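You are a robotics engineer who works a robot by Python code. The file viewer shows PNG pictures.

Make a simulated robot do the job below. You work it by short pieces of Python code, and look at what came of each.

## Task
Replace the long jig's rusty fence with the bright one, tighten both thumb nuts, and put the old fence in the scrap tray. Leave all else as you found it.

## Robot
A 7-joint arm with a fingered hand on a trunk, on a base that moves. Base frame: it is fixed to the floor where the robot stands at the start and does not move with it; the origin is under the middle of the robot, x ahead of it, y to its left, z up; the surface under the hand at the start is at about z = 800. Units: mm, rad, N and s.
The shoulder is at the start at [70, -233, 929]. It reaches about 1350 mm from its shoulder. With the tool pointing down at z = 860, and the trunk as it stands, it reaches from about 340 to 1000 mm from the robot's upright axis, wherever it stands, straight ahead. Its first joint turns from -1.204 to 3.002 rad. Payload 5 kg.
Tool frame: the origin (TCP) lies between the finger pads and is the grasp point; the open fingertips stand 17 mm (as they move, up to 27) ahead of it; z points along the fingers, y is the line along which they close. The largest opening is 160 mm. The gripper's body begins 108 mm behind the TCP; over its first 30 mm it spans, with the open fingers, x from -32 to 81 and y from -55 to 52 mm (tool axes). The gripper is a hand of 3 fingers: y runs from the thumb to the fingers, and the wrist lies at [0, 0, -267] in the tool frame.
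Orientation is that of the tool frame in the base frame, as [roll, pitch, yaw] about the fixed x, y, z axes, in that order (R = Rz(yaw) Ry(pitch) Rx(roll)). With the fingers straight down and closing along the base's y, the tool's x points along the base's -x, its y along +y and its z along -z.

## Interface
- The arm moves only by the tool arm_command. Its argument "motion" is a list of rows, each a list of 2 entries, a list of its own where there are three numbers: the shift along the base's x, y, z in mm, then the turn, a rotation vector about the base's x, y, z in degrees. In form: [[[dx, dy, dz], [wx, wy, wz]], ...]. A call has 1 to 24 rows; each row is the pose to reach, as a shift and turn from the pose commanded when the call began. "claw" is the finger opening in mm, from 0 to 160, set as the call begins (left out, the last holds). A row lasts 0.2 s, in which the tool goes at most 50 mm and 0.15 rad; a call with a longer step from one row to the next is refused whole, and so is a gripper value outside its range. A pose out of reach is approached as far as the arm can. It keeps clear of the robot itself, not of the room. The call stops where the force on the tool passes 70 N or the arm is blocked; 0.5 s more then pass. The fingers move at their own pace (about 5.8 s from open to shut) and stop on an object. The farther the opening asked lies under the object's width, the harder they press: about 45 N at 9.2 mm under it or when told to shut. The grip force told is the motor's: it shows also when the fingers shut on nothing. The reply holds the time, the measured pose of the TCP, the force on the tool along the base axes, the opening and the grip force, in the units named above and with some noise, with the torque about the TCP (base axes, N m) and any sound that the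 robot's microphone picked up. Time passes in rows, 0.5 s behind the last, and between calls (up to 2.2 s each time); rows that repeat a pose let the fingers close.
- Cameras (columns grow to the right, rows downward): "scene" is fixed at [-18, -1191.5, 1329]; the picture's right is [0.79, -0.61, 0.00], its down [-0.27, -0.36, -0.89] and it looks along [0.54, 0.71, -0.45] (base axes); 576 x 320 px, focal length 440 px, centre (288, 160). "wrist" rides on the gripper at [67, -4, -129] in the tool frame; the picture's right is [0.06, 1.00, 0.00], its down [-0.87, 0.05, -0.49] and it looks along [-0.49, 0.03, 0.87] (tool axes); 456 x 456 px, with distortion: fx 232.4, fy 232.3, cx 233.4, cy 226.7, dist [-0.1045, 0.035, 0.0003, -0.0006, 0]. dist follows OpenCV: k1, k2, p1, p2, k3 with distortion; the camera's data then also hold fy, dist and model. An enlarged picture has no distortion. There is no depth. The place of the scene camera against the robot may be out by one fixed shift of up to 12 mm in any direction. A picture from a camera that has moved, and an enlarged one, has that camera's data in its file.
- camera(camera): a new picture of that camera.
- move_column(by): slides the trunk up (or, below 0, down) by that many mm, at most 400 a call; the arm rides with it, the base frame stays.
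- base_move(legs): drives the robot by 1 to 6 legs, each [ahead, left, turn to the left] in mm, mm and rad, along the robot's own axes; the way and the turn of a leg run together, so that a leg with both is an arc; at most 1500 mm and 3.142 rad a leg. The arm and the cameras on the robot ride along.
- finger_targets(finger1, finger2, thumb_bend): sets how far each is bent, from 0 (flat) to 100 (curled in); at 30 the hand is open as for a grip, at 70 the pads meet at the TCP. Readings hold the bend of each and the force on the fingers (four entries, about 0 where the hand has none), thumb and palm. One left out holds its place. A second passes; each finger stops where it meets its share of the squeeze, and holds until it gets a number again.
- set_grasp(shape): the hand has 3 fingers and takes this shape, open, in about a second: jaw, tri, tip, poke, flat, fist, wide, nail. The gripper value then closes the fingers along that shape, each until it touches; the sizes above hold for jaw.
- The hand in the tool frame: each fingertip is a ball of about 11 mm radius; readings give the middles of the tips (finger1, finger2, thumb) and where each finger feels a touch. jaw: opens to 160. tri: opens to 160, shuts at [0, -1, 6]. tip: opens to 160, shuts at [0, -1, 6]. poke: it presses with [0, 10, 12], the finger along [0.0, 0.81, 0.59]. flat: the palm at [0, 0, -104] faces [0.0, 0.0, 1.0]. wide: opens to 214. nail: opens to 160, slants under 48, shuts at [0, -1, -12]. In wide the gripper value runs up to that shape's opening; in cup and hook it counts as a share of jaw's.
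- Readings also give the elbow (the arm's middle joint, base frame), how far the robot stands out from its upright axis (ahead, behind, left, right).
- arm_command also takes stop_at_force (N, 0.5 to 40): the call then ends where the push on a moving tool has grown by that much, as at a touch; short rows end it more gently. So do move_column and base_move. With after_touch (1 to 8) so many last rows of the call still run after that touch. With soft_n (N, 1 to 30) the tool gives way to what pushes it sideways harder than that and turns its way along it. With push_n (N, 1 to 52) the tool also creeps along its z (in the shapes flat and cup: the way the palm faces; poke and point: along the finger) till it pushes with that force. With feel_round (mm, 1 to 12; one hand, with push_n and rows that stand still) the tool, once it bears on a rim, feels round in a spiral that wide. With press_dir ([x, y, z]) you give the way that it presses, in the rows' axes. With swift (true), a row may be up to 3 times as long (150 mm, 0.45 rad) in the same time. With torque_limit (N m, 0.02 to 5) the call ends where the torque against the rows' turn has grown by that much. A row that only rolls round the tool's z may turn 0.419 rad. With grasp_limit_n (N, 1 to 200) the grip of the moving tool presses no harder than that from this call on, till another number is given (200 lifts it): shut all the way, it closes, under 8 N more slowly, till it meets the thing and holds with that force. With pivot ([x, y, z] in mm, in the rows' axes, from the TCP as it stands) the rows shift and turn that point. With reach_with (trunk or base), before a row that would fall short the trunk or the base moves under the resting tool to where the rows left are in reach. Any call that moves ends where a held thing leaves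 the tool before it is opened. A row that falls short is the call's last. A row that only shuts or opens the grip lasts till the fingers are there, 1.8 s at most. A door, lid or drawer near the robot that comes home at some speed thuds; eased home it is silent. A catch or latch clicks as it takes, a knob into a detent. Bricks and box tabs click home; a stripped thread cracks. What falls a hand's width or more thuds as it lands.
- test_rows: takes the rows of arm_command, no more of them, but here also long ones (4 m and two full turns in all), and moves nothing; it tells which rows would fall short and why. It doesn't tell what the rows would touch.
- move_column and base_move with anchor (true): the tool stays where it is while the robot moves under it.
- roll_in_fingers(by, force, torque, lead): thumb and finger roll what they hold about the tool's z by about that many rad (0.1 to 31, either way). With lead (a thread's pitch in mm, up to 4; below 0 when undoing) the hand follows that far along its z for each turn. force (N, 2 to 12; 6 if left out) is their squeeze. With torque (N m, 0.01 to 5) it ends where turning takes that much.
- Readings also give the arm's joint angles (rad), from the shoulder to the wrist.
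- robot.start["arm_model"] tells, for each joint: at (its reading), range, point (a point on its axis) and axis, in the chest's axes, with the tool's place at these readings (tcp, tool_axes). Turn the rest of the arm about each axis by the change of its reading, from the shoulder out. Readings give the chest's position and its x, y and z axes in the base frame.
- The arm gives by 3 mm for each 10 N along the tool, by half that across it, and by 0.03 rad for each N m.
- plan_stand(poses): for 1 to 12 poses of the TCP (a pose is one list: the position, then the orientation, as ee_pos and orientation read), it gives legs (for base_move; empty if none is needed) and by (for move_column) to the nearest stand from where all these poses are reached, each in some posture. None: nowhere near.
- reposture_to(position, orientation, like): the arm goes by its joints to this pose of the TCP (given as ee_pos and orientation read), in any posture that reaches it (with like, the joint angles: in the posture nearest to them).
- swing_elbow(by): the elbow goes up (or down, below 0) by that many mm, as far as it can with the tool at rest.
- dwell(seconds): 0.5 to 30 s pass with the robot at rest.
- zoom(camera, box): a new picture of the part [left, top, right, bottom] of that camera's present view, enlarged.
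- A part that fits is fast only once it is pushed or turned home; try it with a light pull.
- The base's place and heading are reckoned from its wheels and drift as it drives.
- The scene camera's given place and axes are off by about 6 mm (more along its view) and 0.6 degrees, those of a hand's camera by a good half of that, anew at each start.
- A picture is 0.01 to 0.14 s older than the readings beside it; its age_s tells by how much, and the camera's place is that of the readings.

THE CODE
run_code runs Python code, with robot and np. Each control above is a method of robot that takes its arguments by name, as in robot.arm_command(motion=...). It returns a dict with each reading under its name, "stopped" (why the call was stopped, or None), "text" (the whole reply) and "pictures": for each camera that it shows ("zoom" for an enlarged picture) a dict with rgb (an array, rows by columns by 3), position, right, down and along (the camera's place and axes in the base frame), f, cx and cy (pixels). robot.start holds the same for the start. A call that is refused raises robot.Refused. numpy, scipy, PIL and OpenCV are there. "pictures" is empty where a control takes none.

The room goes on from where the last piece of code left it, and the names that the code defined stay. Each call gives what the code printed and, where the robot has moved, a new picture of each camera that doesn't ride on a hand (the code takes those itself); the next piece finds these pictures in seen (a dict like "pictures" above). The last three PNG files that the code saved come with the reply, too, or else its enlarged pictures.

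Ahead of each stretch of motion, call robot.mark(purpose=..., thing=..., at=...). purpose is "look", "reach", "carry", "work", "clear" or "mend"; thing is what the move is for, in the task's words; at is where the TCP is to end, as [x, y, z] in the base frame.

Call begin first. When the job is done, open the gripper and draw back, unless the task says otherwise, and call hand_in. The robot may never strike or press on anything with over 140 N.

Request:
begin()

```text
The code runs in /workdir/runs/start0.
clock: 0.0
ee_pos: [695.3, 3.0, 1053.9]
orientation: [3.14, -0.001, -3.142]
force: [0.7, -0.4, 0.8]
ft_torque: [-0.03, -0.01, -0.01]
finger_gap: 160.1
gripper_force: 0.0
shape: jaw
bend: [30.0, 30.0, 30.0]
finger forces: [0.0, 0.0, 0.0, 0.0, 0.0, 0.0]
fingertips: [[15.2, 90.2, 7.3], [-14.5, 90.2, 7.1], [-0.4, -92.9, 5.6]]
joint angles: [2.541, 0.227, -2.016, 1.559, -1.461, 0.932, 1.162]
elbow: [395.5, -322.6, 1377.2]
trunk travel left (down, up): [-319.0, 621.0]
robot x, y, heading: [-1.9, 3.1, -0.003]
stands out: [758.0, 280.0, 280.0, 420.0]
chest position: [3.6, -1.3, 928.1]
chest axes: [[1.0, 0.0, -0.0039], [0.0, 1.0, 0.0022], [0.0039, -0.0022, 1.0]]
at 0 s; pictures: scene
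```

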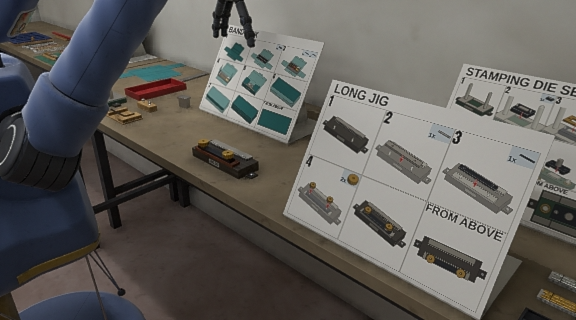

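```python
from PIL import Image
import numpy as np
def save(p,name,s=1):
    im=Image.fromarray(np.asarray(p['rgb']).astype(np.uint8))
    if s!=1: im=im.resize((int(im.width*s),int(im.height*s)),Image.LANCZOS)
    im.save(name)
print(robot.start.keys())
print(robot.start['arm_model'])
z=robot.zoom(camera='scene',box=[280,70,550,320]); print(z['text']); save(z['pictures']['zoom'],'a.png',2)
z=robot.zoom(camera='scene',box=[180,125,276,189]); save(z['pictures']['zoom'],'b.png',2)
w=robot.camera(camera='wrist'); print(w['text']); save(w['pictures']['wrist'],'c.png',2)
print({k:v for k,v in w['pictures']['wrist'].items() if k!='rgb'})
print({k:(v if k!='rgb' else v.shape) for k,v in z['pictures']['zoom'].items()})
```

```text
dict_keys(['stopped', 'text', 'clock', 'ee_pos', 'orientation', 'force', 'ft_torque', 'finger_gap', 'gripper_force', 'shape', 'bend', 'finger forces', 'fingertips', 'joint angles', 'elbow', 'trunk travel left (down, up)', 'robot x, y, heading', 'stands out', 'chest position', 'chest axes', 'pictures', 'arm_model'])
{'at': [2.54033, 0.22707, -2.01498, 1.55788, -1.46084, 0.93148, 1.16152], 'range': [[-1.15192, 2.96706], [-0.40143, 2.56563], [-2.56563, 2.56563], [0.03491, 2.51327], [-1.46608, 1.46608], [-2.00713, 2.00713], [-3.00197, 3.00197]], 'point': [[66.4, -143.3, 1.1], [66.4, -231.2, 1.3], [158.7, -268.8, 137.1], [391.8, -323.5, 451.2], [614.4, 39.5, 453.9], [684.2, 9.3, 398.3], [684.6, 9.1, 343.3]], 'axis': [[0.0, -1.0, 0.0022], [0.8269, -0.0012, -0.5624], [0.548, -0.2233, 0.8061], [-0.6922, 0.42, 0.5869], [0.5419, -0.2346, 0.807], [0.3978, 0.9175, -0.0004], [0.0068, -0.0034, -1.0]], 'slides': [False, False, False, False, False, False, False], 'tcp': [686.0, 8.4, 131.6], 'tool_axes': [[-1.0, -0.0001, -0.0068], [0.0, 1.0, -0.0034], [0.0068, -0.0034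, -1.0]]}
1.28 times; it has an f, cx and cy of its own
taken
{'position': array([6.2680e+02, 3.0000e-01, 1.1836e+03]), 'right': array([-6.170e-02,  9.981e-01,  2.000e-04]), 'down': array([0.8691, 0.0536, 0.4917]), 'along': array([ 0.4906,  0.0305, -0.8708]), 'f': 232.4, 'cx': 233.4, 'cy': 226.7, 'fy': 232.3, 'dist': array([-0.1045,  0.035 ,  0.0003, -0.0006,  0.    ]), 'model': 'radial', 'age_s': 0.016}
{'position': array([  -18. , -1191.5,  1329. ]), 'right': array([ 0.7938, -0.6081,  0.    ]), 'down': array([-0.2726, -0.3559, -0.8939]), 'along': array([ 0.5436,  0.7096, -0.4483]), 'f': 2198.0, 'cx': 588.0, 'cy': 175.0, 'age_s': 0.087, 'rgb': (320, 576, 3)}
at 0 s; pictures: a.png, b.png, c.png
```

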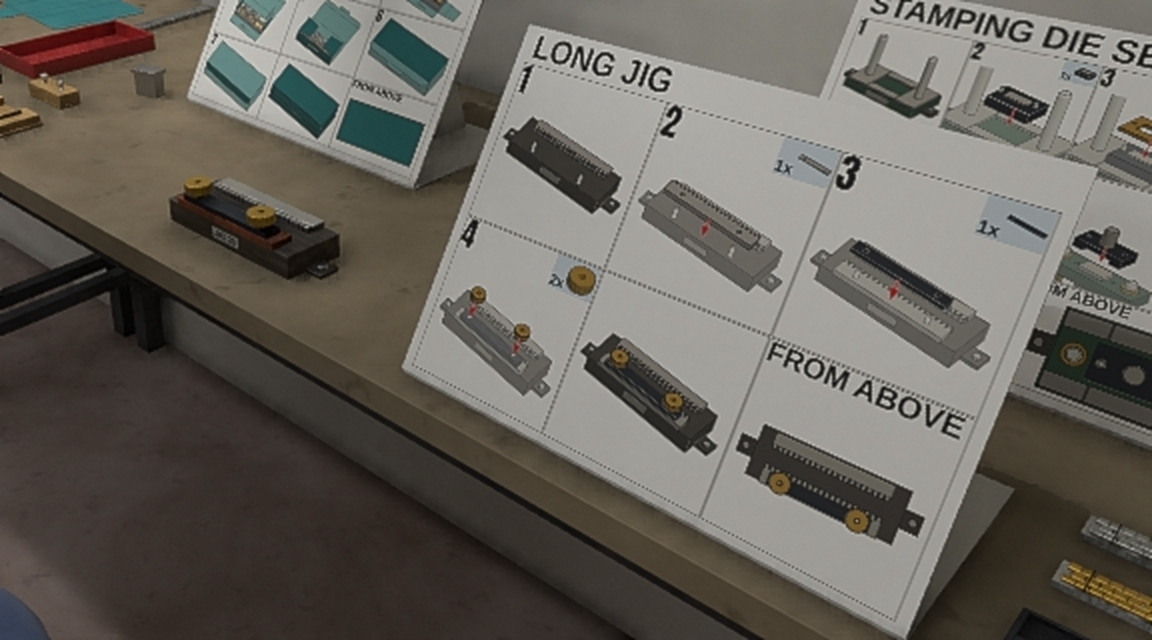

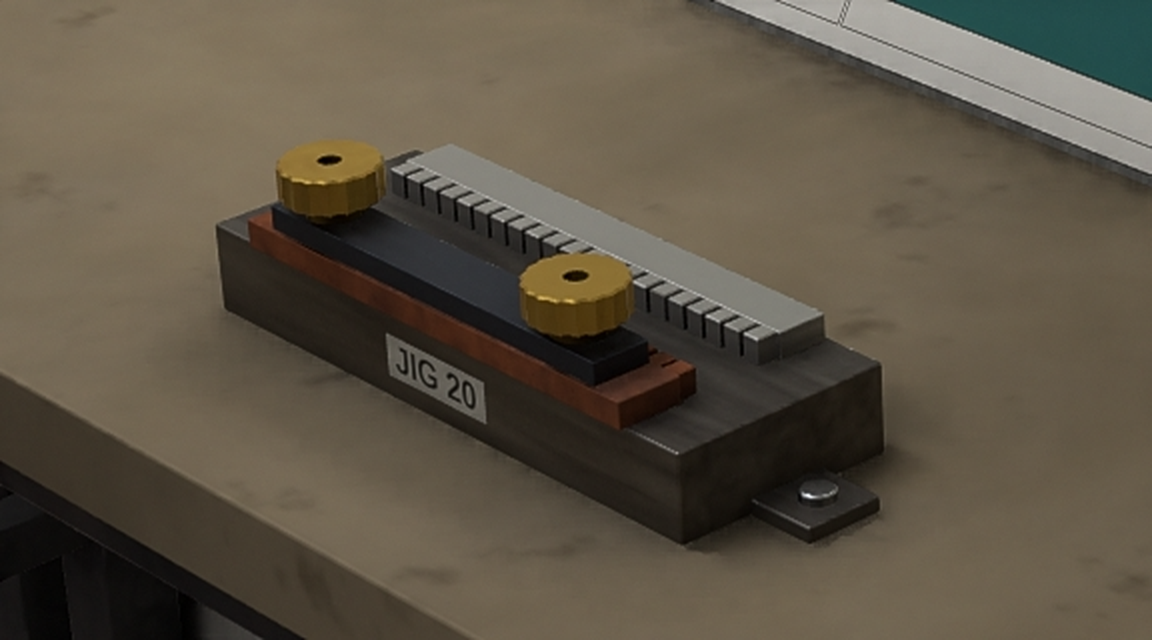

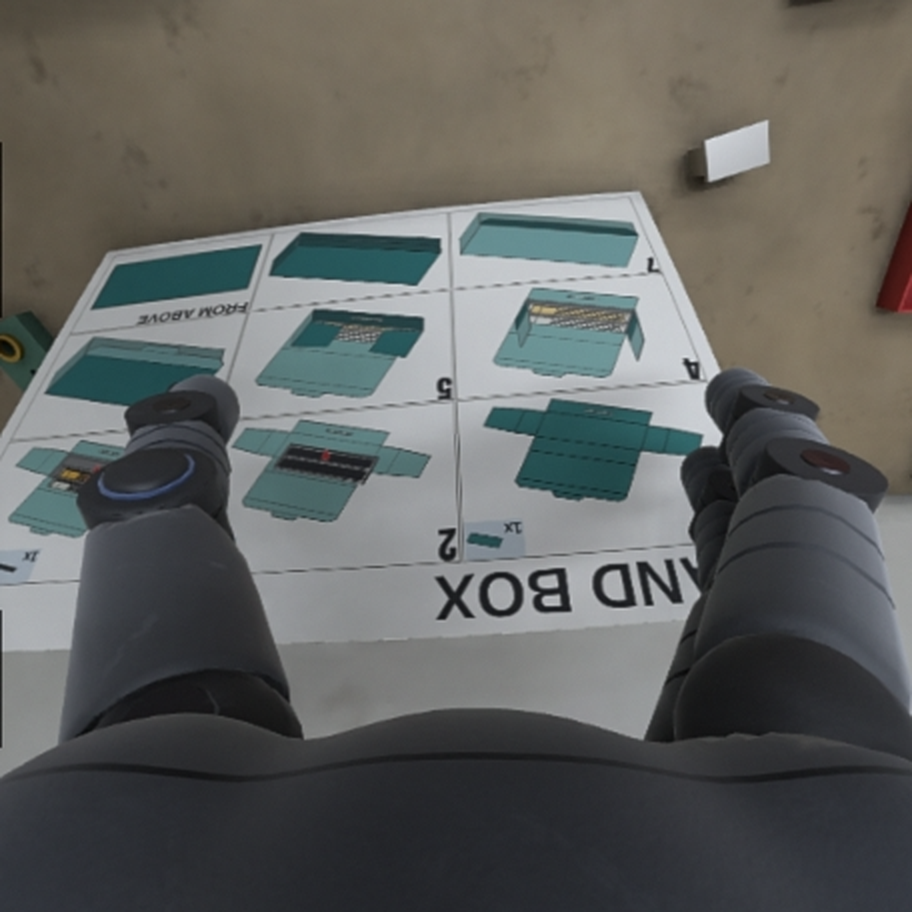

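```python
def zs(box,name,s=2,cam='scene'):
    z=robot.zoom(camera=cam,box=box); p=z['pictures']['zoom']; save(p,name,s); return p
za=zs([95,65,205,130],'a.png')
zb=zs([0,10,180,110],'b.png')
zc=zs([468,260,576,320],'c.png')
```

```text
at 0 s; pictures: a.png, b.png, c.png
```

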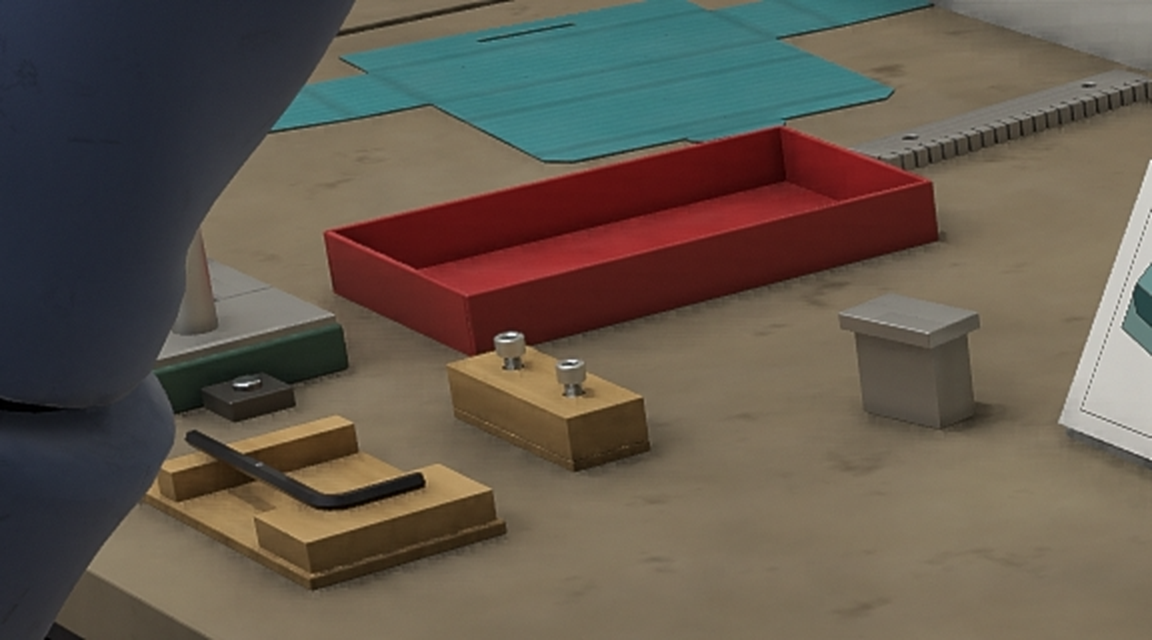

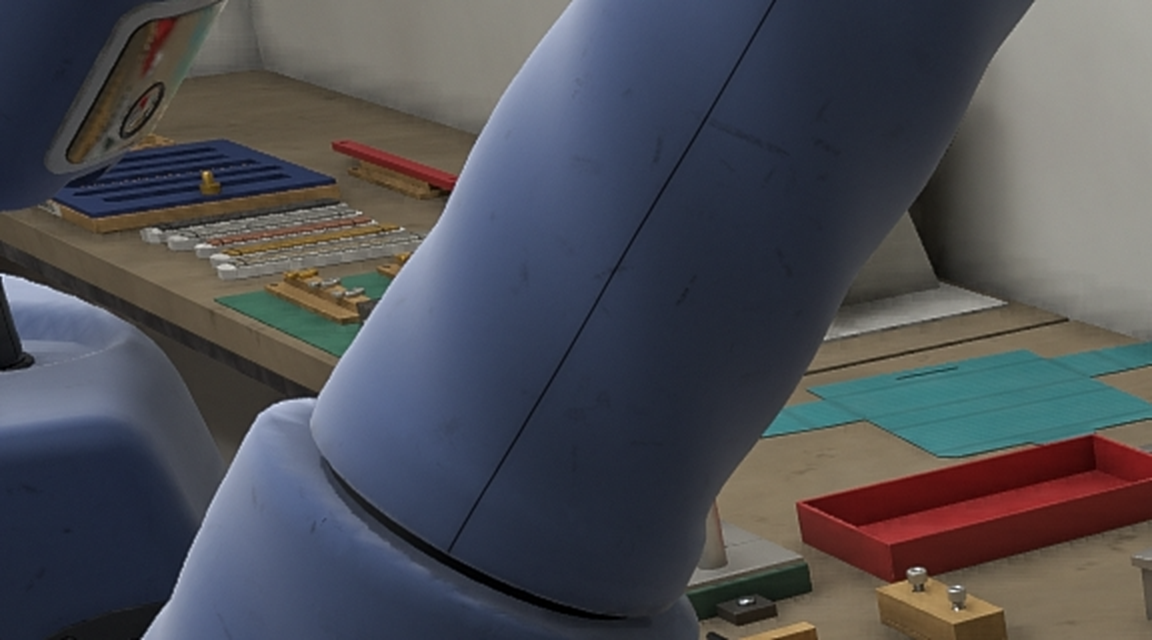

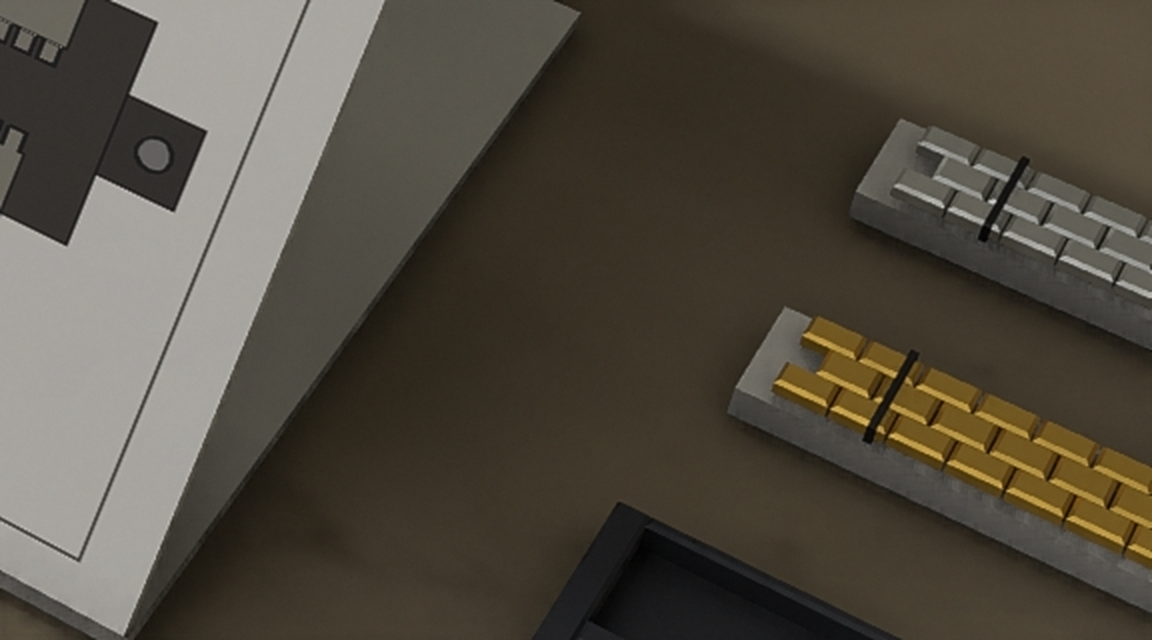

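```python
zs([365,115,461,185],'a.png')
zs([432,135,544,220],'b.png')
zs([345,195,500,290],'c.png')
```

```text
at 0 s; pictures: a.png, b.png, c.png
```

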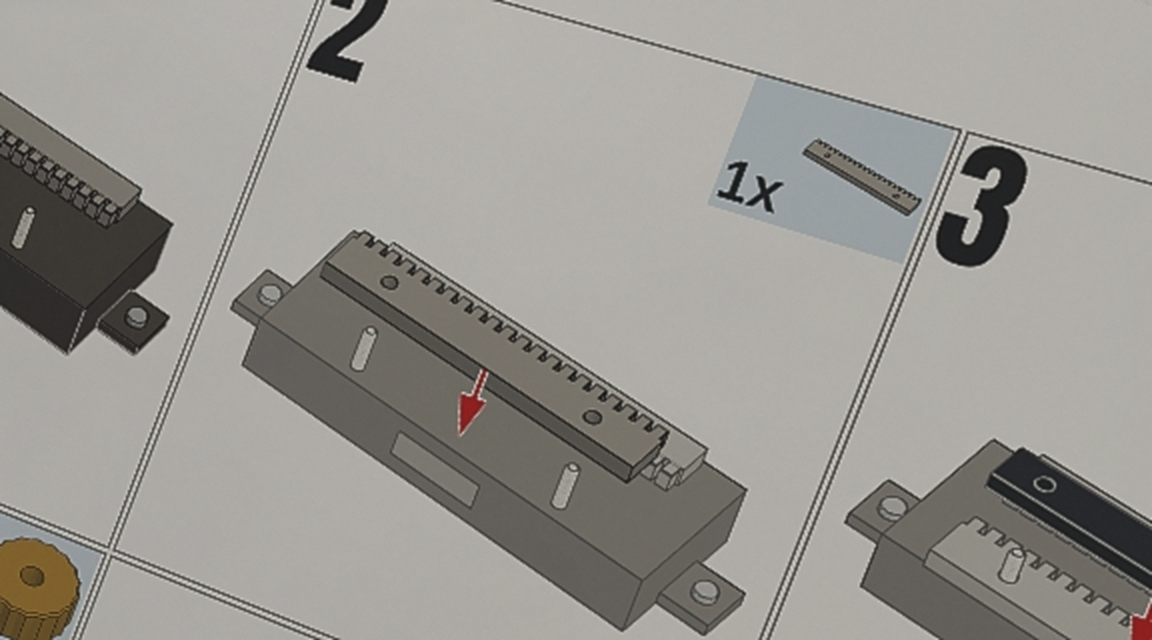

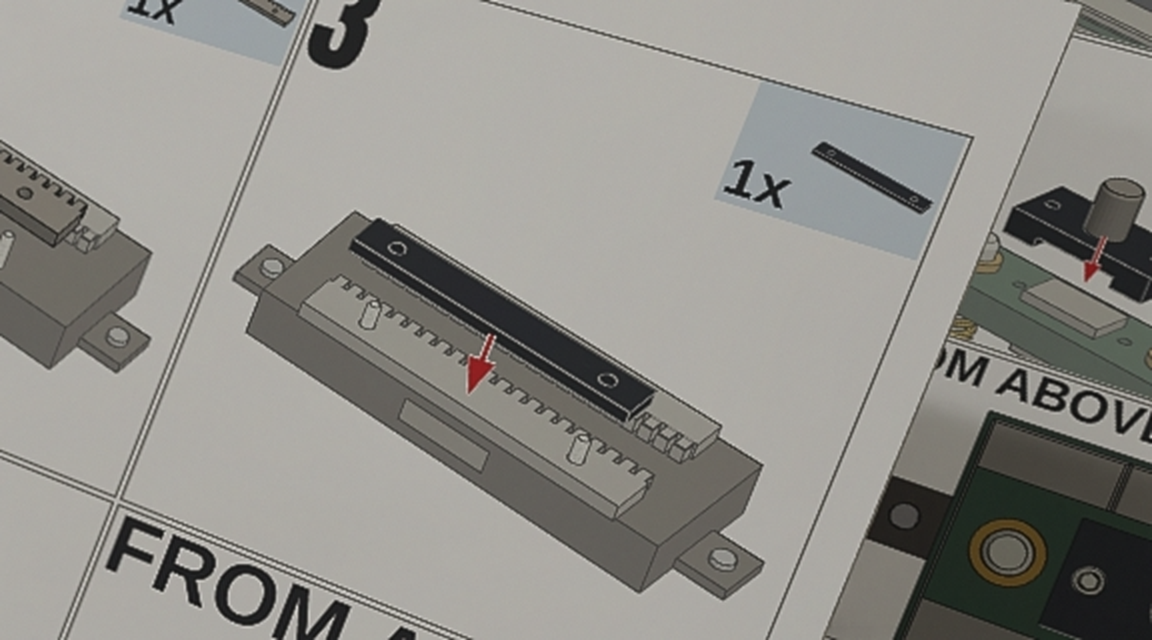

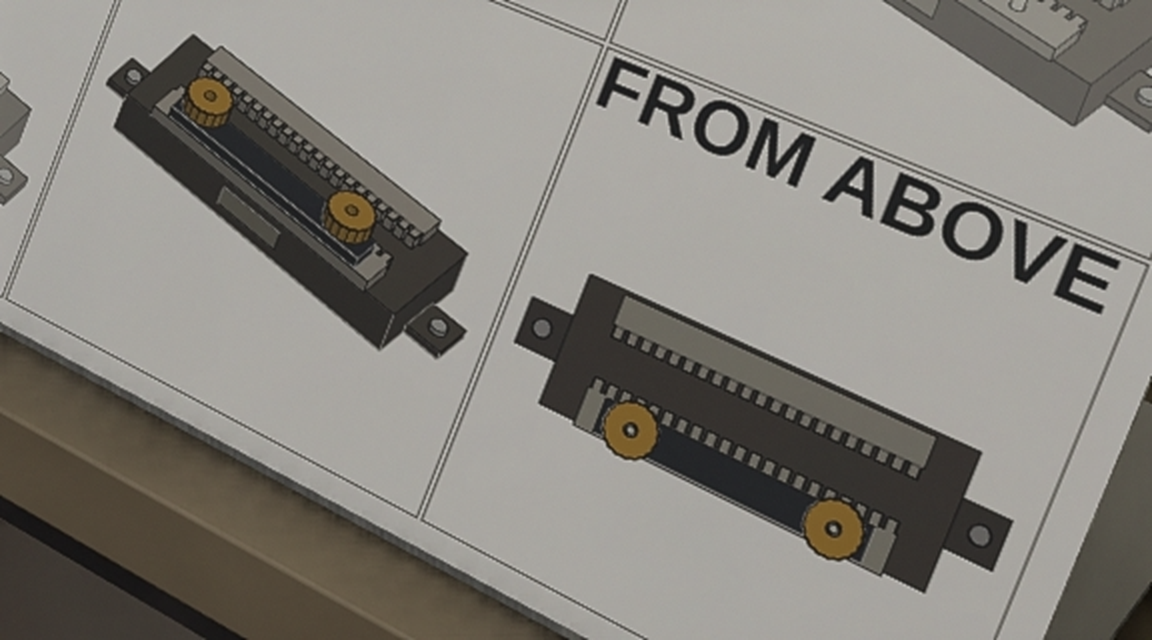

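```python
zf=zs([150,52,246,105],'a.png')
zj=zs([180,130,276,183],'b.png')
print({k:(v if k!='rgb' else v.shape) for k,v in zf.items()})
print({k:(v if k!='rgb' else v.shape) for k,v in zj.items()})
import cv2
def ray(p,u,v):
    if 'dist' in p and p['dist'] is not None and np.any(p['dist']):
        K=np.array([[p['f'],0,p['cx']],[0,p.get('fy',p['f']),p['cy']],[0,0,1]])
        x,y=cv2.undistortPoints(np.array([[[u,v]]],float),K,np.array(p['dist'],float))[0,0]
    else:
        x=(u-p['cx'])/p['f']; y=(v-p['cy'])/p['f']
    d=np.array(p['right'])*x+np.array(p['down'])*y+np.array(p['along'])
    return np.array(p['position'],float),d/np.linalg.norm(d)
def hit(p,u,v,z,s=1):
    if s!=1: u=(u+.5)/s-.5; v=(v+.5)/s-.5
    o,d=ray(p,u,v); return o+d*(z-o[2])/d[2]
def proj(p,X,s=1):
    d=np.array(X,float)-p['position']
    x,y,z=d@p['right'],d@p['down'],d@p['along']
    x/=z;y/=z
    if 'dist' in p and p['dist'] is not None:
        k1,k2,p1,p2,k3=p['dist']; r2=x*x+y*y; c=1+k1*r2+k2*r2*r2
        x,y=x*c+2*p1*x*y+p2*(r2+2*x*x), y*c+p1*(r2+2*y*y)+2*p2*x*y
    u=np.array([p['cx']+p['f']*x,p['cy']+p.get('fy',p['f'])*y])
    return (u+.5)*s-.5
np.set_printoptions(precision=1,suppress=True)
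S=robot.start['pictures']['scene']
for n,(u,v) in dict(card1_L=(198,109),card1_R=(288,143),card1_back=(315,130),card2_L=(283,215),card2_R=(478,318),card2_back=(522,261),edge1=(130,141),edge2=(330,262)).items():
    print(n,hit(S,u,v,800))
for n,(u,v) in dict(tray_a=(333,292),tray_b=(472,355),tray_c=(938,238),punch=(940,428),blk=(575,470),blk2=(650,448),hex=(312,587),hex2=(505,530),f1=(910,137),f2=(1088,85)).items():
    print(n,hit(za,u,v,800,2))
zs([0,0,456,456],'c.png',cam='wrist')
```

```text
{'position': array([  -18. , -1191.5,  1329. ]), 'right': array([ 0.7938, -0.6081,  0.    ]), 'down': array([-0.2726, -0.3559, -0.8939]), 'along': array([ 0.5436,  0.7096, -0.4483]), 'f': 2637.6, 'cx': 828.0, 'cy': 649.0, 'age_s': 0.087, 'rgb': (320, 576, 3)}
{'position': array([  -18. , -1191.5,  1329. ]), 'right': array([ 0.7938, -0.6081,  0.    ]), 'down': array([-0.2726, -0.3559, -0.8939]), 'along': array([ 0.5436,  0.7096, -0.4483]), 'f': 2637.6, 'cx': 648.0, 'cy': 181.0, 'age_s': 0.087, 'rgb': (320, 576, 3)}
card1_L [615.6 152.3 800. ]
card1_R [ 690.5 -266.6  800. ]
card1_back [ 816.5 -240.1  800. ]
card2_L [ 454.6 -556.9  800. ]
card2_R [ 524.1 -972.3  800. ]
card2_back [ 713.2 -945.4  800. ]
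edge1 [330.7  26.9 800. ]
edge2 [ 430.7 -732.5  800. ]
tray_a [469.  465.4 800. ]
tray_b [484.4 360.  800. ]
tray_c [685.8 386.1 800. ]
punch [587.5 181.3 800. ]
blk [468.  219.4 800. ]
blk2 [497.4 224.5 800. ]
hex [358.6 167.2 800. ]
hex2 [427.4 178.5 800. ]
f1 [739.9 525.1 800. ]
f2 [839.4 552.5 800. ]
at 0 s; pictures: a.png, b.png, c.png
```

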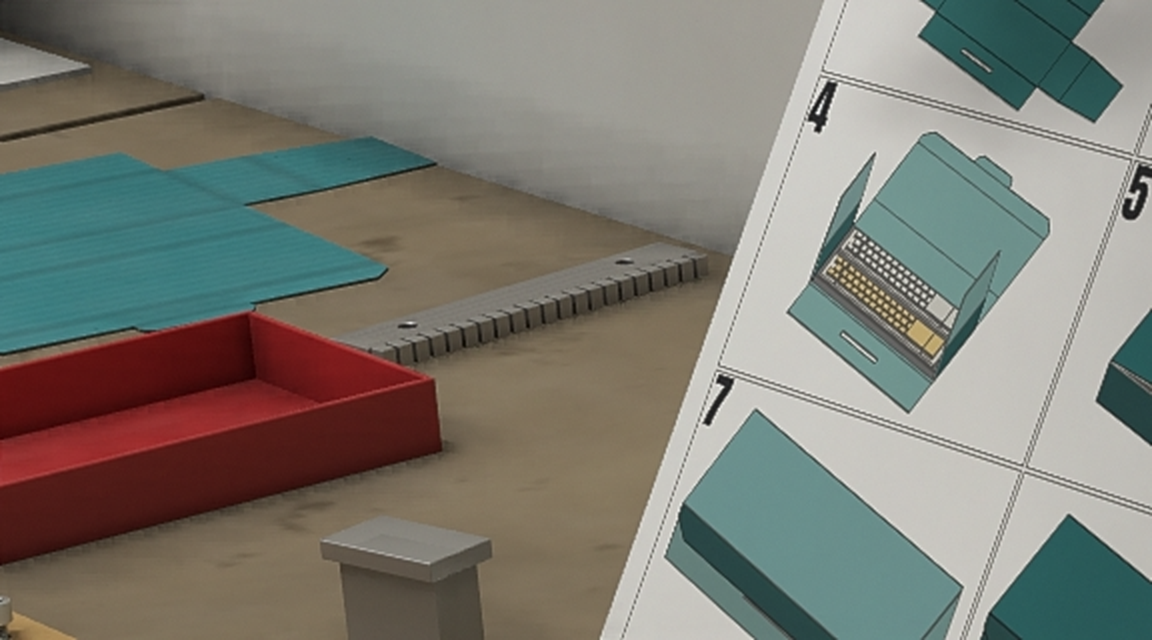

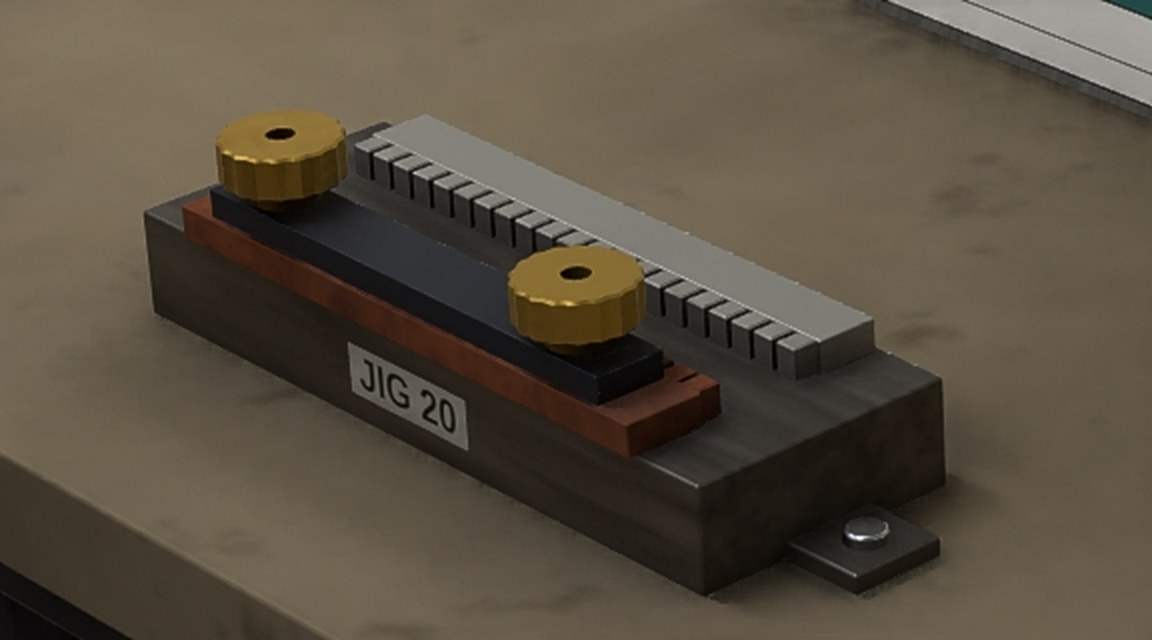

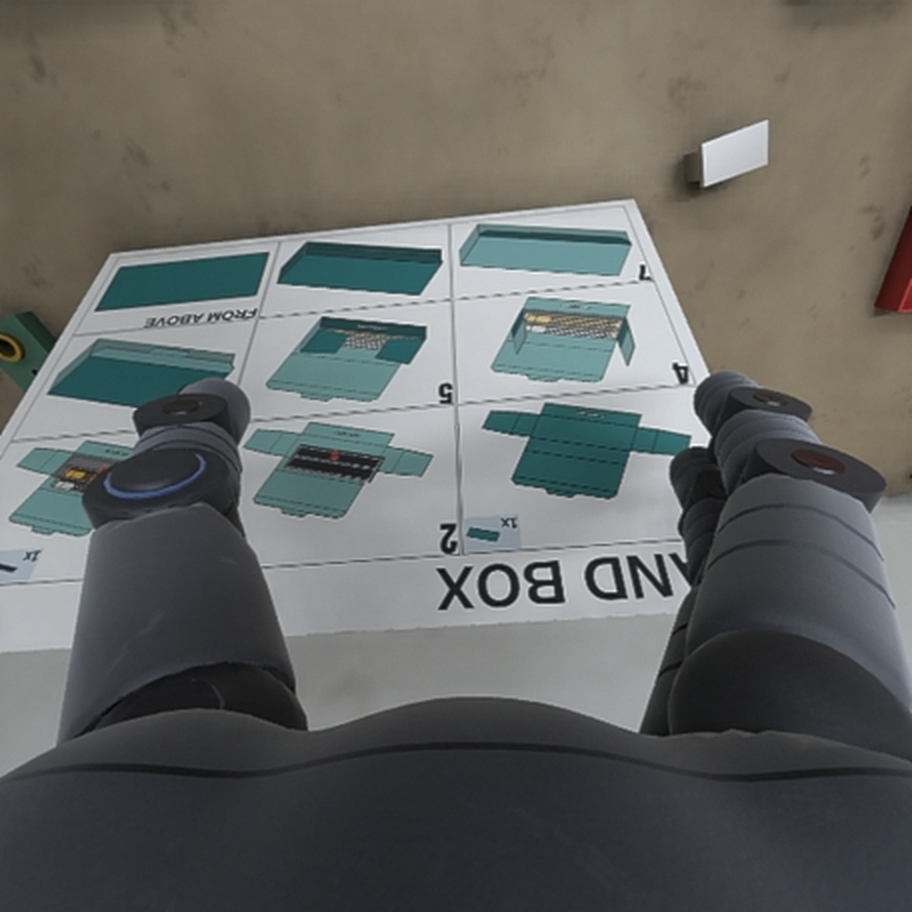

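```python
W0=w['pictures']['wrist']
def rr(p,u,v,s=1):
    return ray(p,(u+.5)/s-.5,(v+.5)/s-.5)
def tri(rs):
    A=np.zeros((3,3));b=np.zeros(3)
    for o,d in rs:
        M=np.eye(3)-np.outer(d,d);A+=M;b+=M@o
    X=np.linalg.solve(A,b)
    return X,[round(float(np.linalg.norm(np.cross(X-o,d))),2) for o,d in rs]
print(tri([rr(W0,639,191,2),rr(za,1061,424,2)]))
print(tri([rr(W0,108,252,2),rr(S,288,143)]))
print('punch top',tri([rr(W0,704,141,2),rr(za,930,334,2)]),tri([rr(W0,768,121,2),rr(za,840,314,2)]),tri([rr(W0,708,182,2),rr(za,979,313,2)]))
def vert(p,bot,top,z0,s=2):
    B=hit(p,*bot,z0,s); o,d=rr(p,*top,s)
    X,e=tri([(B,np.array([0,0,1.])),(o,d)]); return B,X[2],e
for b,t in [((155,315),(145,212)),((706,596),(699,487)),((945,484),(942,378))]:
    print(vert(zj,b,t,800))
print('fence',vert(zj,(631,456),(628,425),825),vert(zj,(185,236),(183,207),825),vert(zj,(720,412),(719,383),825))
print('bar',vert(zj,(598,404),(596,376),832),vert(zj,(213,218),(211,190),832),vert(zj,(663,378),(662,351),832))
for z in (850,853,856): print(hit(zj,280,134,z,2),hit(zj,576,273,z,2))
print('card top',tri([rr(S,325,42),rr(W0,0,650,2)]))
zs([190,10,350,150],'a.png')
```

```text
(array([609.6, 124.4, 812.7]), [2.2, 2.2])
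(array([ 676.1, -281.4,  808. ]), [2.73, 2.73])
punch top (array([577.4, 150.6, 844.4]), [3.34, 3.34]) (array([562.4, 189.4, 843.9]), [3.86, 3.86]) (array([600.3, 159.3, 845.2]), [3.28, 3.28])
(array([ 431.7, -176.9,  800. ]), np.float64(825.849839416455), [0.12, 0.12])
(array([ 462. , -365.3,  800. ]), np.float64(825.3753879603969), [0.08, 0.08])
(array([ 528.5, -354.5,  800. ]), np.float64(825.3945211843072), [0.06, 0.06])
fence (array([ 458.3, -344.5,  825. ]), np.float64(832.1966368629246), [0.1, 0.1]) (array([ 434.1, -192.3,  825. ]), np.float64(832.1321670487631), [0.11, 0.11]) (array([ 483.4, -338.7,  825. ]), np.float64(831.792928423044), [0.06, 0.06])
bar (array([ 458.3, -332.1,  832. ]), np.float64(838.4918260967033), [0.01, 0.01]) (array([ 437. , -201.5,  832. ]), np.float64(838.8325218369312), [0.09, 0.09]) (array([ 475.2, -330.1,  832. ]), np.float64(838.2955427354701), [0.06, 0.06])
[ 452.7 -206.6  850. ] [ 468.4 -308.2  850. ]
[ 449.7 -212.7  853. ] [ 465.3 -313.8  853. ]
[ 446.8 -218.9  856. ] [ 462.3 -319.3  856. ]
card top (array([ 845.1, -230.9, 1051.9]), [13.72, 13.72])
at 0 s; pictures: a.png
```

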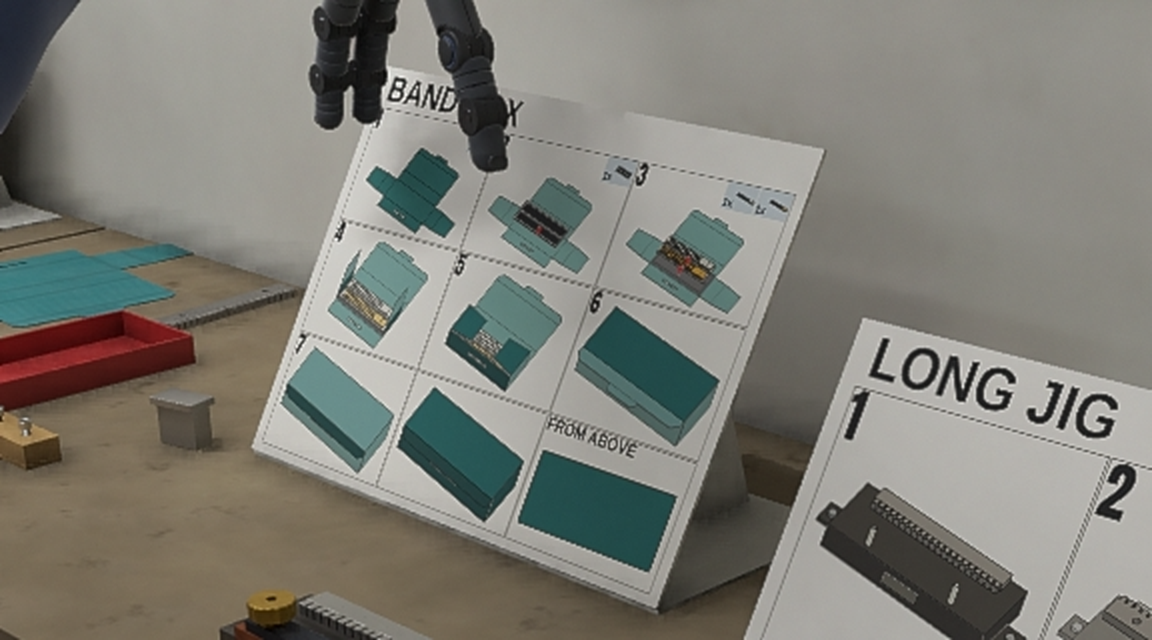

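```python
from scipy.spatial.transform import Rotation as Ro
R0=np.diag([-1.,1,-1])
def Ryaw(deg): return Ro.from_euler('z',deg,degrees=True).as_matrix()@R0
def rpy(R): return [float(a) for a in Ro.from_matrix(R).as_euler('xyz')]
poses=[[450,-212,850]+rpy(Ryaw(99)),[465,-314,850]+rpy(Ryaw(99)),[457,-262,835]+rpy(Ryaw(99)),[457,-262,950]+rpy(Ryaw(99)),[780,520,812]+rpy(Ryaw(15)),[780,520,920]+rpy(Ryaw(15)),[575,410,820]+rpy(Ryaw(8)),[450,-60,812]+rpy(Ryaw(99))]
print(robot.plan_stand(poses=poses))
print(robot.test_rows(motion=[[[-245,-215,-100],[0,0,99]],[[-245,-215,-205],[0,0,99]],[[-230,-317,-205],[0,0,99]],[[-245,-63,-240],[0,0,99]]])['text'])
for uv in [(115,226),(185,204),(176,200),(128,315),(60,295)]: print(uv,hit(S,*uv,0),hit(S,*uv,250))
zs([0,100,320,320],'a.png')
zs([0,0,576,320],'b.png')
```

```text
{'stopped': None, 'text': 'legs: [[0.0, 300.0, 0.0]]\nby: 0.0', 'legs': [[0.0, 300.0, 0.0]], 'by': 0.0, 'pictures': {}}
every row is in reach
fingertips at the last pose, as now bent (base frame): [[362.0, -87.0, 808.0], [357.0, -57.0, 808.0], [539.0, -44.0, 810.0]]
(115, 226) [416.1 851.5   0. ] [334.5 467.2 250. ]
(185, 204) [798.3 826.2   0. ] [644.8 446.7 250. ]
(176, 200) [776.3 896.6   0. ] [626.9 503.8 250. ]
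(128, 315) [258.  210.5   0. ] [206.1 -53.2 250. ]
(60, 295) [ 70.6 492.1   0. ] [ 53.9 175.4 250. ]
at 0 s; pictures: scene, a.png, b.png
```

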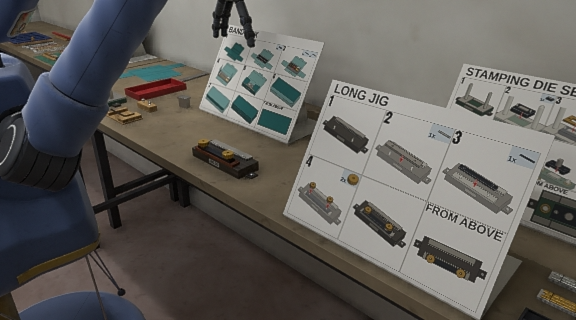

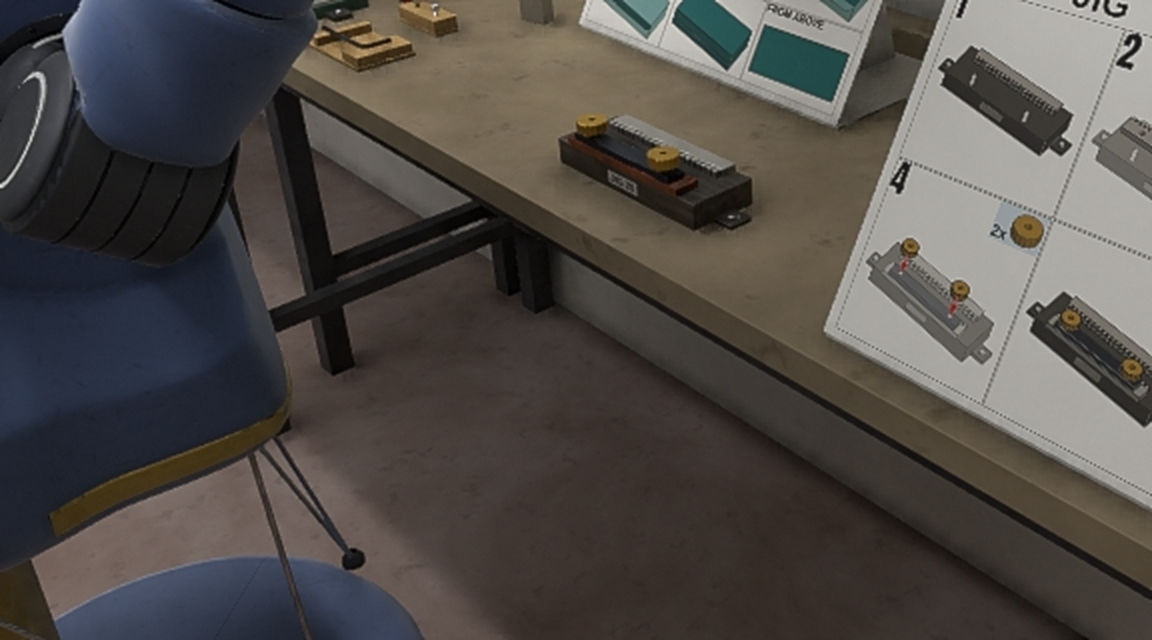

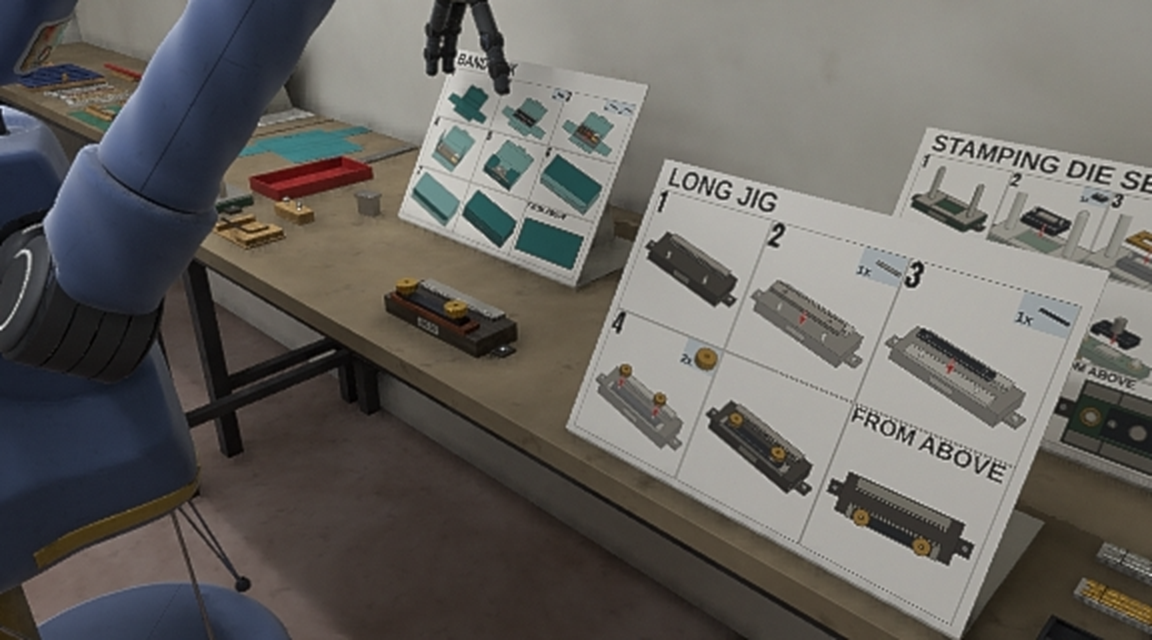

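```python
def planehit(p,u,v,P,n,s=1):
    o,d=rr(p,u,v,s); return o+d*((np.array(P)-o)@n)/(d@n)
e=np.array([676-610,-281-124,0.]);e/=np.linalg.norm(e)
print('card1 topR',planehit(S,324,42,[676,-281,808],e))
print('card2 topL',planehit(S,333,80,hit(S,283,215,806),e))
for uv in [(100,245),(82,175),(92,200)]:
    o,d=rr(S,*uv); print(tri([(o,d),(np.zeros(3),np.array([0,0,1.]))]))
AM=robot.start['arm_model']
def fk(q,chest=np.array([3.6,-1.3,928.1])):
    T=np.eye(4); pts=[]
    for i in range(7):
        a=np.array(AM['axis'][i]);a/=np.linalg.norm(a);p=np.array(AM['point'][i])
        pts.append(T[:3,:3]@p+T[:3,3]+chest)
        Ri=Ro.from_rotvec(a*(q[i]-AM['at'][i])).as_matrix()
        Ti=np.eye(4);Ti[:3,:3]=Ri;Ti[:3,3]=p-Ri@p
        T=T@Ti
    return T[:3,:3]@np.array(AM['tcp'])+T[:3,3]+chest, T[:3,:3]@np.array(AM['tool_axes']).T, np.array(pts)
from scipy.optimize import least_squares
lo,hi=np.array(AM['range']).T
def ik(P,R,q0,chest,w=1.0):
    def f(q):
        p,r,_=fk(q,chest); return np.r_[p-P,300*Ro.from_matrix(r@R.T).as_rotvec(),w*(q-q0)]
    s=least_squares(f,np.clip(q0,lo+1e-3,hi-1e-3),bounds=(lo,hi)); return s.x,np.linalg.norm(s.fun[:6])
for by in (0,200,300):
  for cz in (0,150):
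    ch=np.array([3.6,by,928.+cz]); q=np.array(AM['at'])
    print(by,cz)
    for P,y in (([457,-262,835],99),([457,-262,835],-81),([780,510,812],15)):
        qq,er=ik(np.array(P),Ryaw(y),q,ch); print('  ',y,np.round(qq,2).tolist(),round(er,1),fk(qq,ch)[2][3])
```

```text
card1 topR [ 825.9 -256.6 1071.1]
card2 topL [ 599.4 -539.6 1067.5]
(array([ 88.6, -14.9, 528. ]), [89.87, 89.87])
(array([ 87.1, -14.4, 762.3]), [88.24, 88.24])
(array([ 91.8, -16. , 681.4]), [93.18, 93.18])
0 0
   99 [2.6, 0.92, -2.07, 2.48, -1.33, 0.64, -0.25] 0.0 [ 272.7 -658.9 1233.9]
   -81 [2.59, 0.93, -2.06, 2.48, -1.34, 0.64, 2.89] 0.0 [ 273.8 -659.6 1232.3]
   15 [2.02, -0.4, -1.79, 0.91, -1.3, 0.55, 1.14] 73.5 [ 525.    22.5 1142.4]
0 150
   99 [2.59, 0.73, -2.57, 2.51, -0.91, 0.31, -0.22] 14.4 [ 321.9 -588.7 1433.7]
   -81 [2.59, 0.73, -2.57, 2.51, -0.91, 0.31, 2.92] 14.4 [ 321.8 -588.8 1433.6]
   15 [1.75, -0.4, -1.68, 0.89, -1.36, 0.23, 1.07] 66.7 [ 564.3   22.9 1168.4]
200 0
   99 [2.95, 1.1, -2.57, 2.36, -1.47, 0.56, -0.73] 38.2 [ 152.4 -520.6 1194.8]
   -81 [2.95, 1.1, -2.57, 2.36, -1.47, 0.56, 2.42] 38.3 [ 152.4 -520.6 1194.8]
   15 [2.18, -0.27, -2.07, 1.14, -1.21, 0.81, 1.15] 0.0 [ 515.5  151.4 1220.9]
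200 150
   99 [2.7, 1.29, -2.57, 2.41, -1.47, 0.26, -0.74] 10.4 [ 172.5 -564.8 1226.3]
   -81 [2.7, 1.29, -2.57, 2.41, -1.47, 0.26, 2.4] 10.5 [ 172.5 -564.8 1226.3]
   15 [2.0, -0.26, -2.08, 1.21, -1.11, 0.61, 1.24] 0.0 [ 562.6  143.4 1288.2]
300 0
   99 [2.86, 1.13, -2.57, 2.25, -1.47, 0.46, -0.83] 124.7 [ 171.4 -429.  1171.7]
   -81 [2.86, 1.13, -2.57, 2.25, -1.47, 0.46, 2.32] 124.7 [ 171.4 -429.  1171.7]
   15 [2.19, -0.08, -2.04, 1.35, -1.2, 0.72, 1.16] 0.0 [ 531.9  147.6 1241.1]
300 150
   99 [2.6, 1.31, -2.57, 2.23, -1.47, 0.21, -0.92] 82.3 [ 180.7 -468.4 1205.6]
   -81 [2.6, 1.31, -2.57, 2.23, -1.47, 0.21, 2.22] 82.4 [ 180.7 -468.4 1205.6]
   15 [2.02, -0.07, -2.07, 1.42, -1.1, 0.53, 1.24] 0.0 [ 579.1  144.2 1307.3]
at 0 s; pictures: none, as the robot has not moved
```

```python
import time
AX=np.array(AM['axis']);AX/=np.linalg.norm(AX,axis=1)[:,None];PT=np.array(AM['point']);Q0=np.array(AM['at']);TA=np.array(AM['tool_axes']).T;TC=np.array(AM['tcp'])
def rot(a,t):
    K=np.array([[0,-a[2],a[1]],[a[2],0,-a[0]],[-a[1],a[0],0]]);return np.eye(3)+np.sin(t)*K+(1-np.cos(t))*K@K
def fkj(q):
    R=np.eye(3);t=np.zeros(3);P=[];A=[]
    for i in range(7):
        P.append(R@PT[i]+t);A.append(R@AX[i])
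        Ri=rot(AX[i],q[i]-Q0[i]); t=t+R@(PT[i]-Ri@PT[i]);R=R@Ri
    p=R@TC+t;P=np.array(P);A=np.array(A)
    return p,R@TA,np.vstack([np.cross(A,p-P).T,300*A.T]),P
def ik2(P,R,q,m=0.0,it=60):
    q=np.clip(q,lo+m,hi-m)
    for k in range(it):
        p,r,J,_=fkj(q); e=np.r_[P-p,300*cv2.Rodrigues(R@r.T)[0].ravel()]
        n=np.linalg.norm(e)
        if n<0.3: break
        if n>100:e*=100/n
        free=np.ones(7,bool)
        for _ in range(3):
            Jf=J*free; dq=Jf.T@np.linalg.solve(Jf@Jf.T+100*np.eye(6),e)
            bad=((q+dq<lo+m)|(q+dq>hi-m))&free&((q<=lo+m+1e-6)|(q>=hi-m-1e-6))
            if not bad.any():break
            free&=~bad
        q=np.clip(q+dq,lo+m,hi-m)
    return q,n
def loc(P,R,st):
    Rh=rot([0,0,1],-st[2]); return Rh@(np.array(P,float)-[st[0]+4,st[1],928+st[3]]),Rh@R
work=[([465,-318,850],99),([450,-212,900],99),([450,-40,812],99),([575,400,830],10),([775,505,812],15)]
t0=time.time();res=[]
for sx in (-100,0):
 for sy in (0,100,200,300):
  for h in (-0.5,-0.25,0,0.25):
   for cz in (0,150,300,450,600):
    st=(sx,sy,h,cz);best=-1
    for m in (0.03,0.1,0.2,0.3):
        q=Q0.copy();ok=True;qs=[]
        for P,y in work:
            q,n=ik2(*loc(P,Ryaw(y),st),q,m);qs.append(q)
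            if n>1: ok=False;break
        if not ok:break
        best=m;bq=qs
    if best>0: res.append((best,st,np.round(bq[0],2).tolist(),np.round(bq[-1],2).tolist()))
print(time.time()-t0)
for r in sorted(res,key=lambda r:-r[0]):print(r)
```

```text
2.23667573928833
(0.3, (-100, 300, 0.25, 600), [1.49, 1.58, -2.27, 1.77, -0.81, -0.14, -1.34], [1.29, 0.12, -1.91, 0.88, -1.11, 0.01, 0.8])
(0.3, (0, 300, 0, 600), [1.49, 1.4, -2.27, 1.87, -0.83, -0.22, -1.34], [1.25, -0.1, -1.9, 0.98, -1.16, -0.1, 0.85])
(0.3, (0, 300, 0.25, 600), [1.43, 1.73, -2.26, 1.91, -0.77, -0.23, -1.4], [1.28, 0.21, -1.89, 1.22, -1.12, -0.13, 1.0])
(0.2, (-100, 200, 0.25, 600), [1.55, 1.48, -2.35, 1.9, -0.81, -0.23, -1.15], [1.26, -0.12, -1.97, 0.54, -1.12, 0.14, 0.75])
(0.2, (-100, 300, 0, 450), [1.9, 1.35, -2.36, 1.87, -1.1, -0.06, -1.25], [1.49, -0.17, -2.02, 0.87, -1.18, 0.21, 0.84])
(0.2, (-100, 300, 0.25, 450), [1.28, 1.74, -1.73, 1.93, -1.14, -0.1, -1.31], [1.47, 0.21, -1.89, 1.13, -1.22, 0.06, 0.93])
(0.2, (0, 100, 0.25, 600), [1.15, 1.48, -2.02, 2.15, -0.81, -0.46, -0.98], [1.19, -0.2, -1.74, 0.6, -1.21, -0.13, 0.8])
(0.2, (0, 200, 0.25, 600), [1.42, 1.62, -2.28, 2.05, -0.76, -0.35, -1.2], [1.27, 0.03, -1.89, 1.0, -1.14, -0.07, 0.99])
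(0.1, (-100, 100, 0.25, 450), [2.0, 1.5, -2.47, 2.18, -1.16, -0.23, -0.86], [1.46, -0.29, -2.19, 0.51, -1.16, 0.45, 0.91])
(0.1, (-100, 200, 0.25, 450), [2.13, 1.71, -2.47, 2.06, -1.3, -0.22, -1.12], [1.54, -0.02, -2.11, 0.94, -1.1, 0.29, 1.03])
(0.1, (-100, 300, 0, 600), [1.65, 1.19, -2.46, 1.72, -0.76, -0.07, -1.25], [1.24, -0.3, -2.02, 0.46, -1.13, 0.16, 0.6])
(0.1, (0, 200, 0, 450), [1.97, 1.41, -2.47, 2.18, -1.12, -0.22, -1.03], [1.52, -0.26, -2.04, 1.03, -1.15, 0.19, 1.08])
(0.1, (0, 200, 0, 600), [1.61, 1.24, -2.47, 2.0, -0.76, -0.3, -1.11], [1.12, -0.3, -1.62, 0.62, -1.27, -0.31, 0.62])
(0.1, (0, 300, 0, 450), [2.05, 1.56, -2.47, 2.04, -1.2, -0.17, -1.29], [1.56, -0.08, -2.06, 1.26, -1.1, 0.14, 1.12])
(0.1, (0, 300, 0.25, 450), [0.99, 1.88, -1.61, 2.1, -0.97, -0.13, -1.31], [1.42, 0.29, -1.78, 1.41, -1.3, -0.1, 1.12])
(0.03, (-100, 200, 0, 300), [2.31, 1.25, -2.53, 2.11, -1.25, 0.06, -0.97], [1.71, -0.36, -2.18, 0.79, -1.16, 0.56, 0.96])
(0.03, (-100, 300, 0, 300), [2.36, 1.39, -2.53, 1.96, -1.36, 0.06, -1.22], [1.76, -0.15, -2.13, 1.07, -1.12, 0.44, 1.01])
(0.03, (-100, 300, 0.25, 300), [1.11, 1.83, -1.28, 2.02, -1.38, 0.04, -1.26], [1.64, 0.25, -1.84, 1.25, -1.35, 0.15, 1.0])
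(0.03, (0, 200, 0.25, 450), [1.23, 1.8, -1.77, 2.24, -1.1, -0.25, -1.1], [1.38, 0.11, -1.71, 1.2, -1.35, -0.12, 1.08])
(0.03, (0, 300, -0.25, 150), [2.53, 1.1, -2.53, 2.08, -1.33, 0.31, -1.16], [2.06, -0.37, -2.06, 1.26, -1.04, 0.63, 1.17])
(0.03, (0, 300, -0.25, 300), [2.26, 1.12, -2.53, 2.07, -1.16, 0.1, -1.15], [1.79, -0.37, -2.05, 1.2, -1.11, 0.39, 1.1])
(0.03, (0, 300, -0.25, 450), [1.96, 1.07, -2.53, 1.97, -0.94, -0.05, -1.18], [1.46, -0.37, -1.96, 1.01, -1.22, 0.1, 0.9])
at 0 s; pictures: none, as the robot has not moved
```

```python
def show(r,full=False):
    global last
    last=r
    if full: print(r['text']);return
    print('t',r['clock'],'pos',r['ee_pos'],'rpy',np.round(r['orientation'],3).tolist(),'F',r['force'],'T',np.round(r['ft_torque'],2).tolist(),'gap',r['finger_gap'],'gf',r['gripper_force'],'stop',r['stopped'])
robot.mark(purpose='reach',thing='left thumb nut of the long jig',at=[450,-212,855])
r=robot.move_column(by=280,anchor=True);show(r,True)
if r['stopped'] is None and np.linalg.norm(np.array(r['ee_pos'])-[695,3,1054])<15:
    r=robot.move_column(by=280,anchor=True);show(r,True)
```

```text
clock: 4.7
ee_pos: [694.3, 4.1, 1051.8]
orientation: [3.14, -0.002, -3.142]
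force: [0.1, -0.1, 0.6]
ft_torque: [0.0, 0.02, -0.01]
finger_gap: 160.1
gripper_force: 0.0
shape: jaw
bend: [30.0, 30.0, 30.0]
finger forces: [0.0, 0.0, 0.0, 0.0, 0.0, 0.1]
fingertips: [[15.2, 90.2, 7.3], [-14.5, 90.2, 7.1], [-0.4, -92.9, 5.6]]
joint angles: [2.217, 0.325, -1.997, 1.88, -1.192, 0.518, 1.524]
elbow: [512.6, -378.5, 1524.3]
trunk travel left (down, up): [-599.0, 341.0]
robot x, y, heading: [-1.9, 3.1, -0.003]
stands out: [748.0, 280.0, 280.0, 469.0]
chest position: [6.6, -3.2, 1206.9]
chest axes: [[1.0, 0.0, -0.0045], [0.0, 1.0, 0.0024], [0.0045, -0.0024, 1.0]]
clock: 9.5
ee_pos: [694.5, 3.7, 1052.9]
orientation: [3.14, -0.001, -3.142]
force: [-0.2, 0.0, 0.9]
ft_torque: [-0.04, 0.02, -0.01]
finger_gap: 160.1
gripper_force: 0.0
shape: jaw
bend: [30.0, 30.0, 30.0]
finger forces: [0.0, 0.0, 0.1, 0.1, 0.0, 0.0]
fingertips: [[15.2, 90.2, 7.3], [-14.5, 90.2, 7.1], [-0.4, -92.9, 5.6]]
joint angles: [1.876, 0.267, -2.155, 1.871, -1.012, 0.14, 1.555]
elbow: [602.2, -354.3, 1635.3]
trunk travel left (down, up): [-879.0, 61.0]
robot x, y, heading: [-1.9, 3.1, -0.003]
stands out: [741.0, 280.0, 280.0, 443.0]
chest position: [7.5, -3.5, 1489.2]
chest axes: [[1.0, 0.0, -0.005], [0.0, 1.0, 0.0023], [0.005, -0.0023, 1.0]]
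at 10 s; pictures: scene
```

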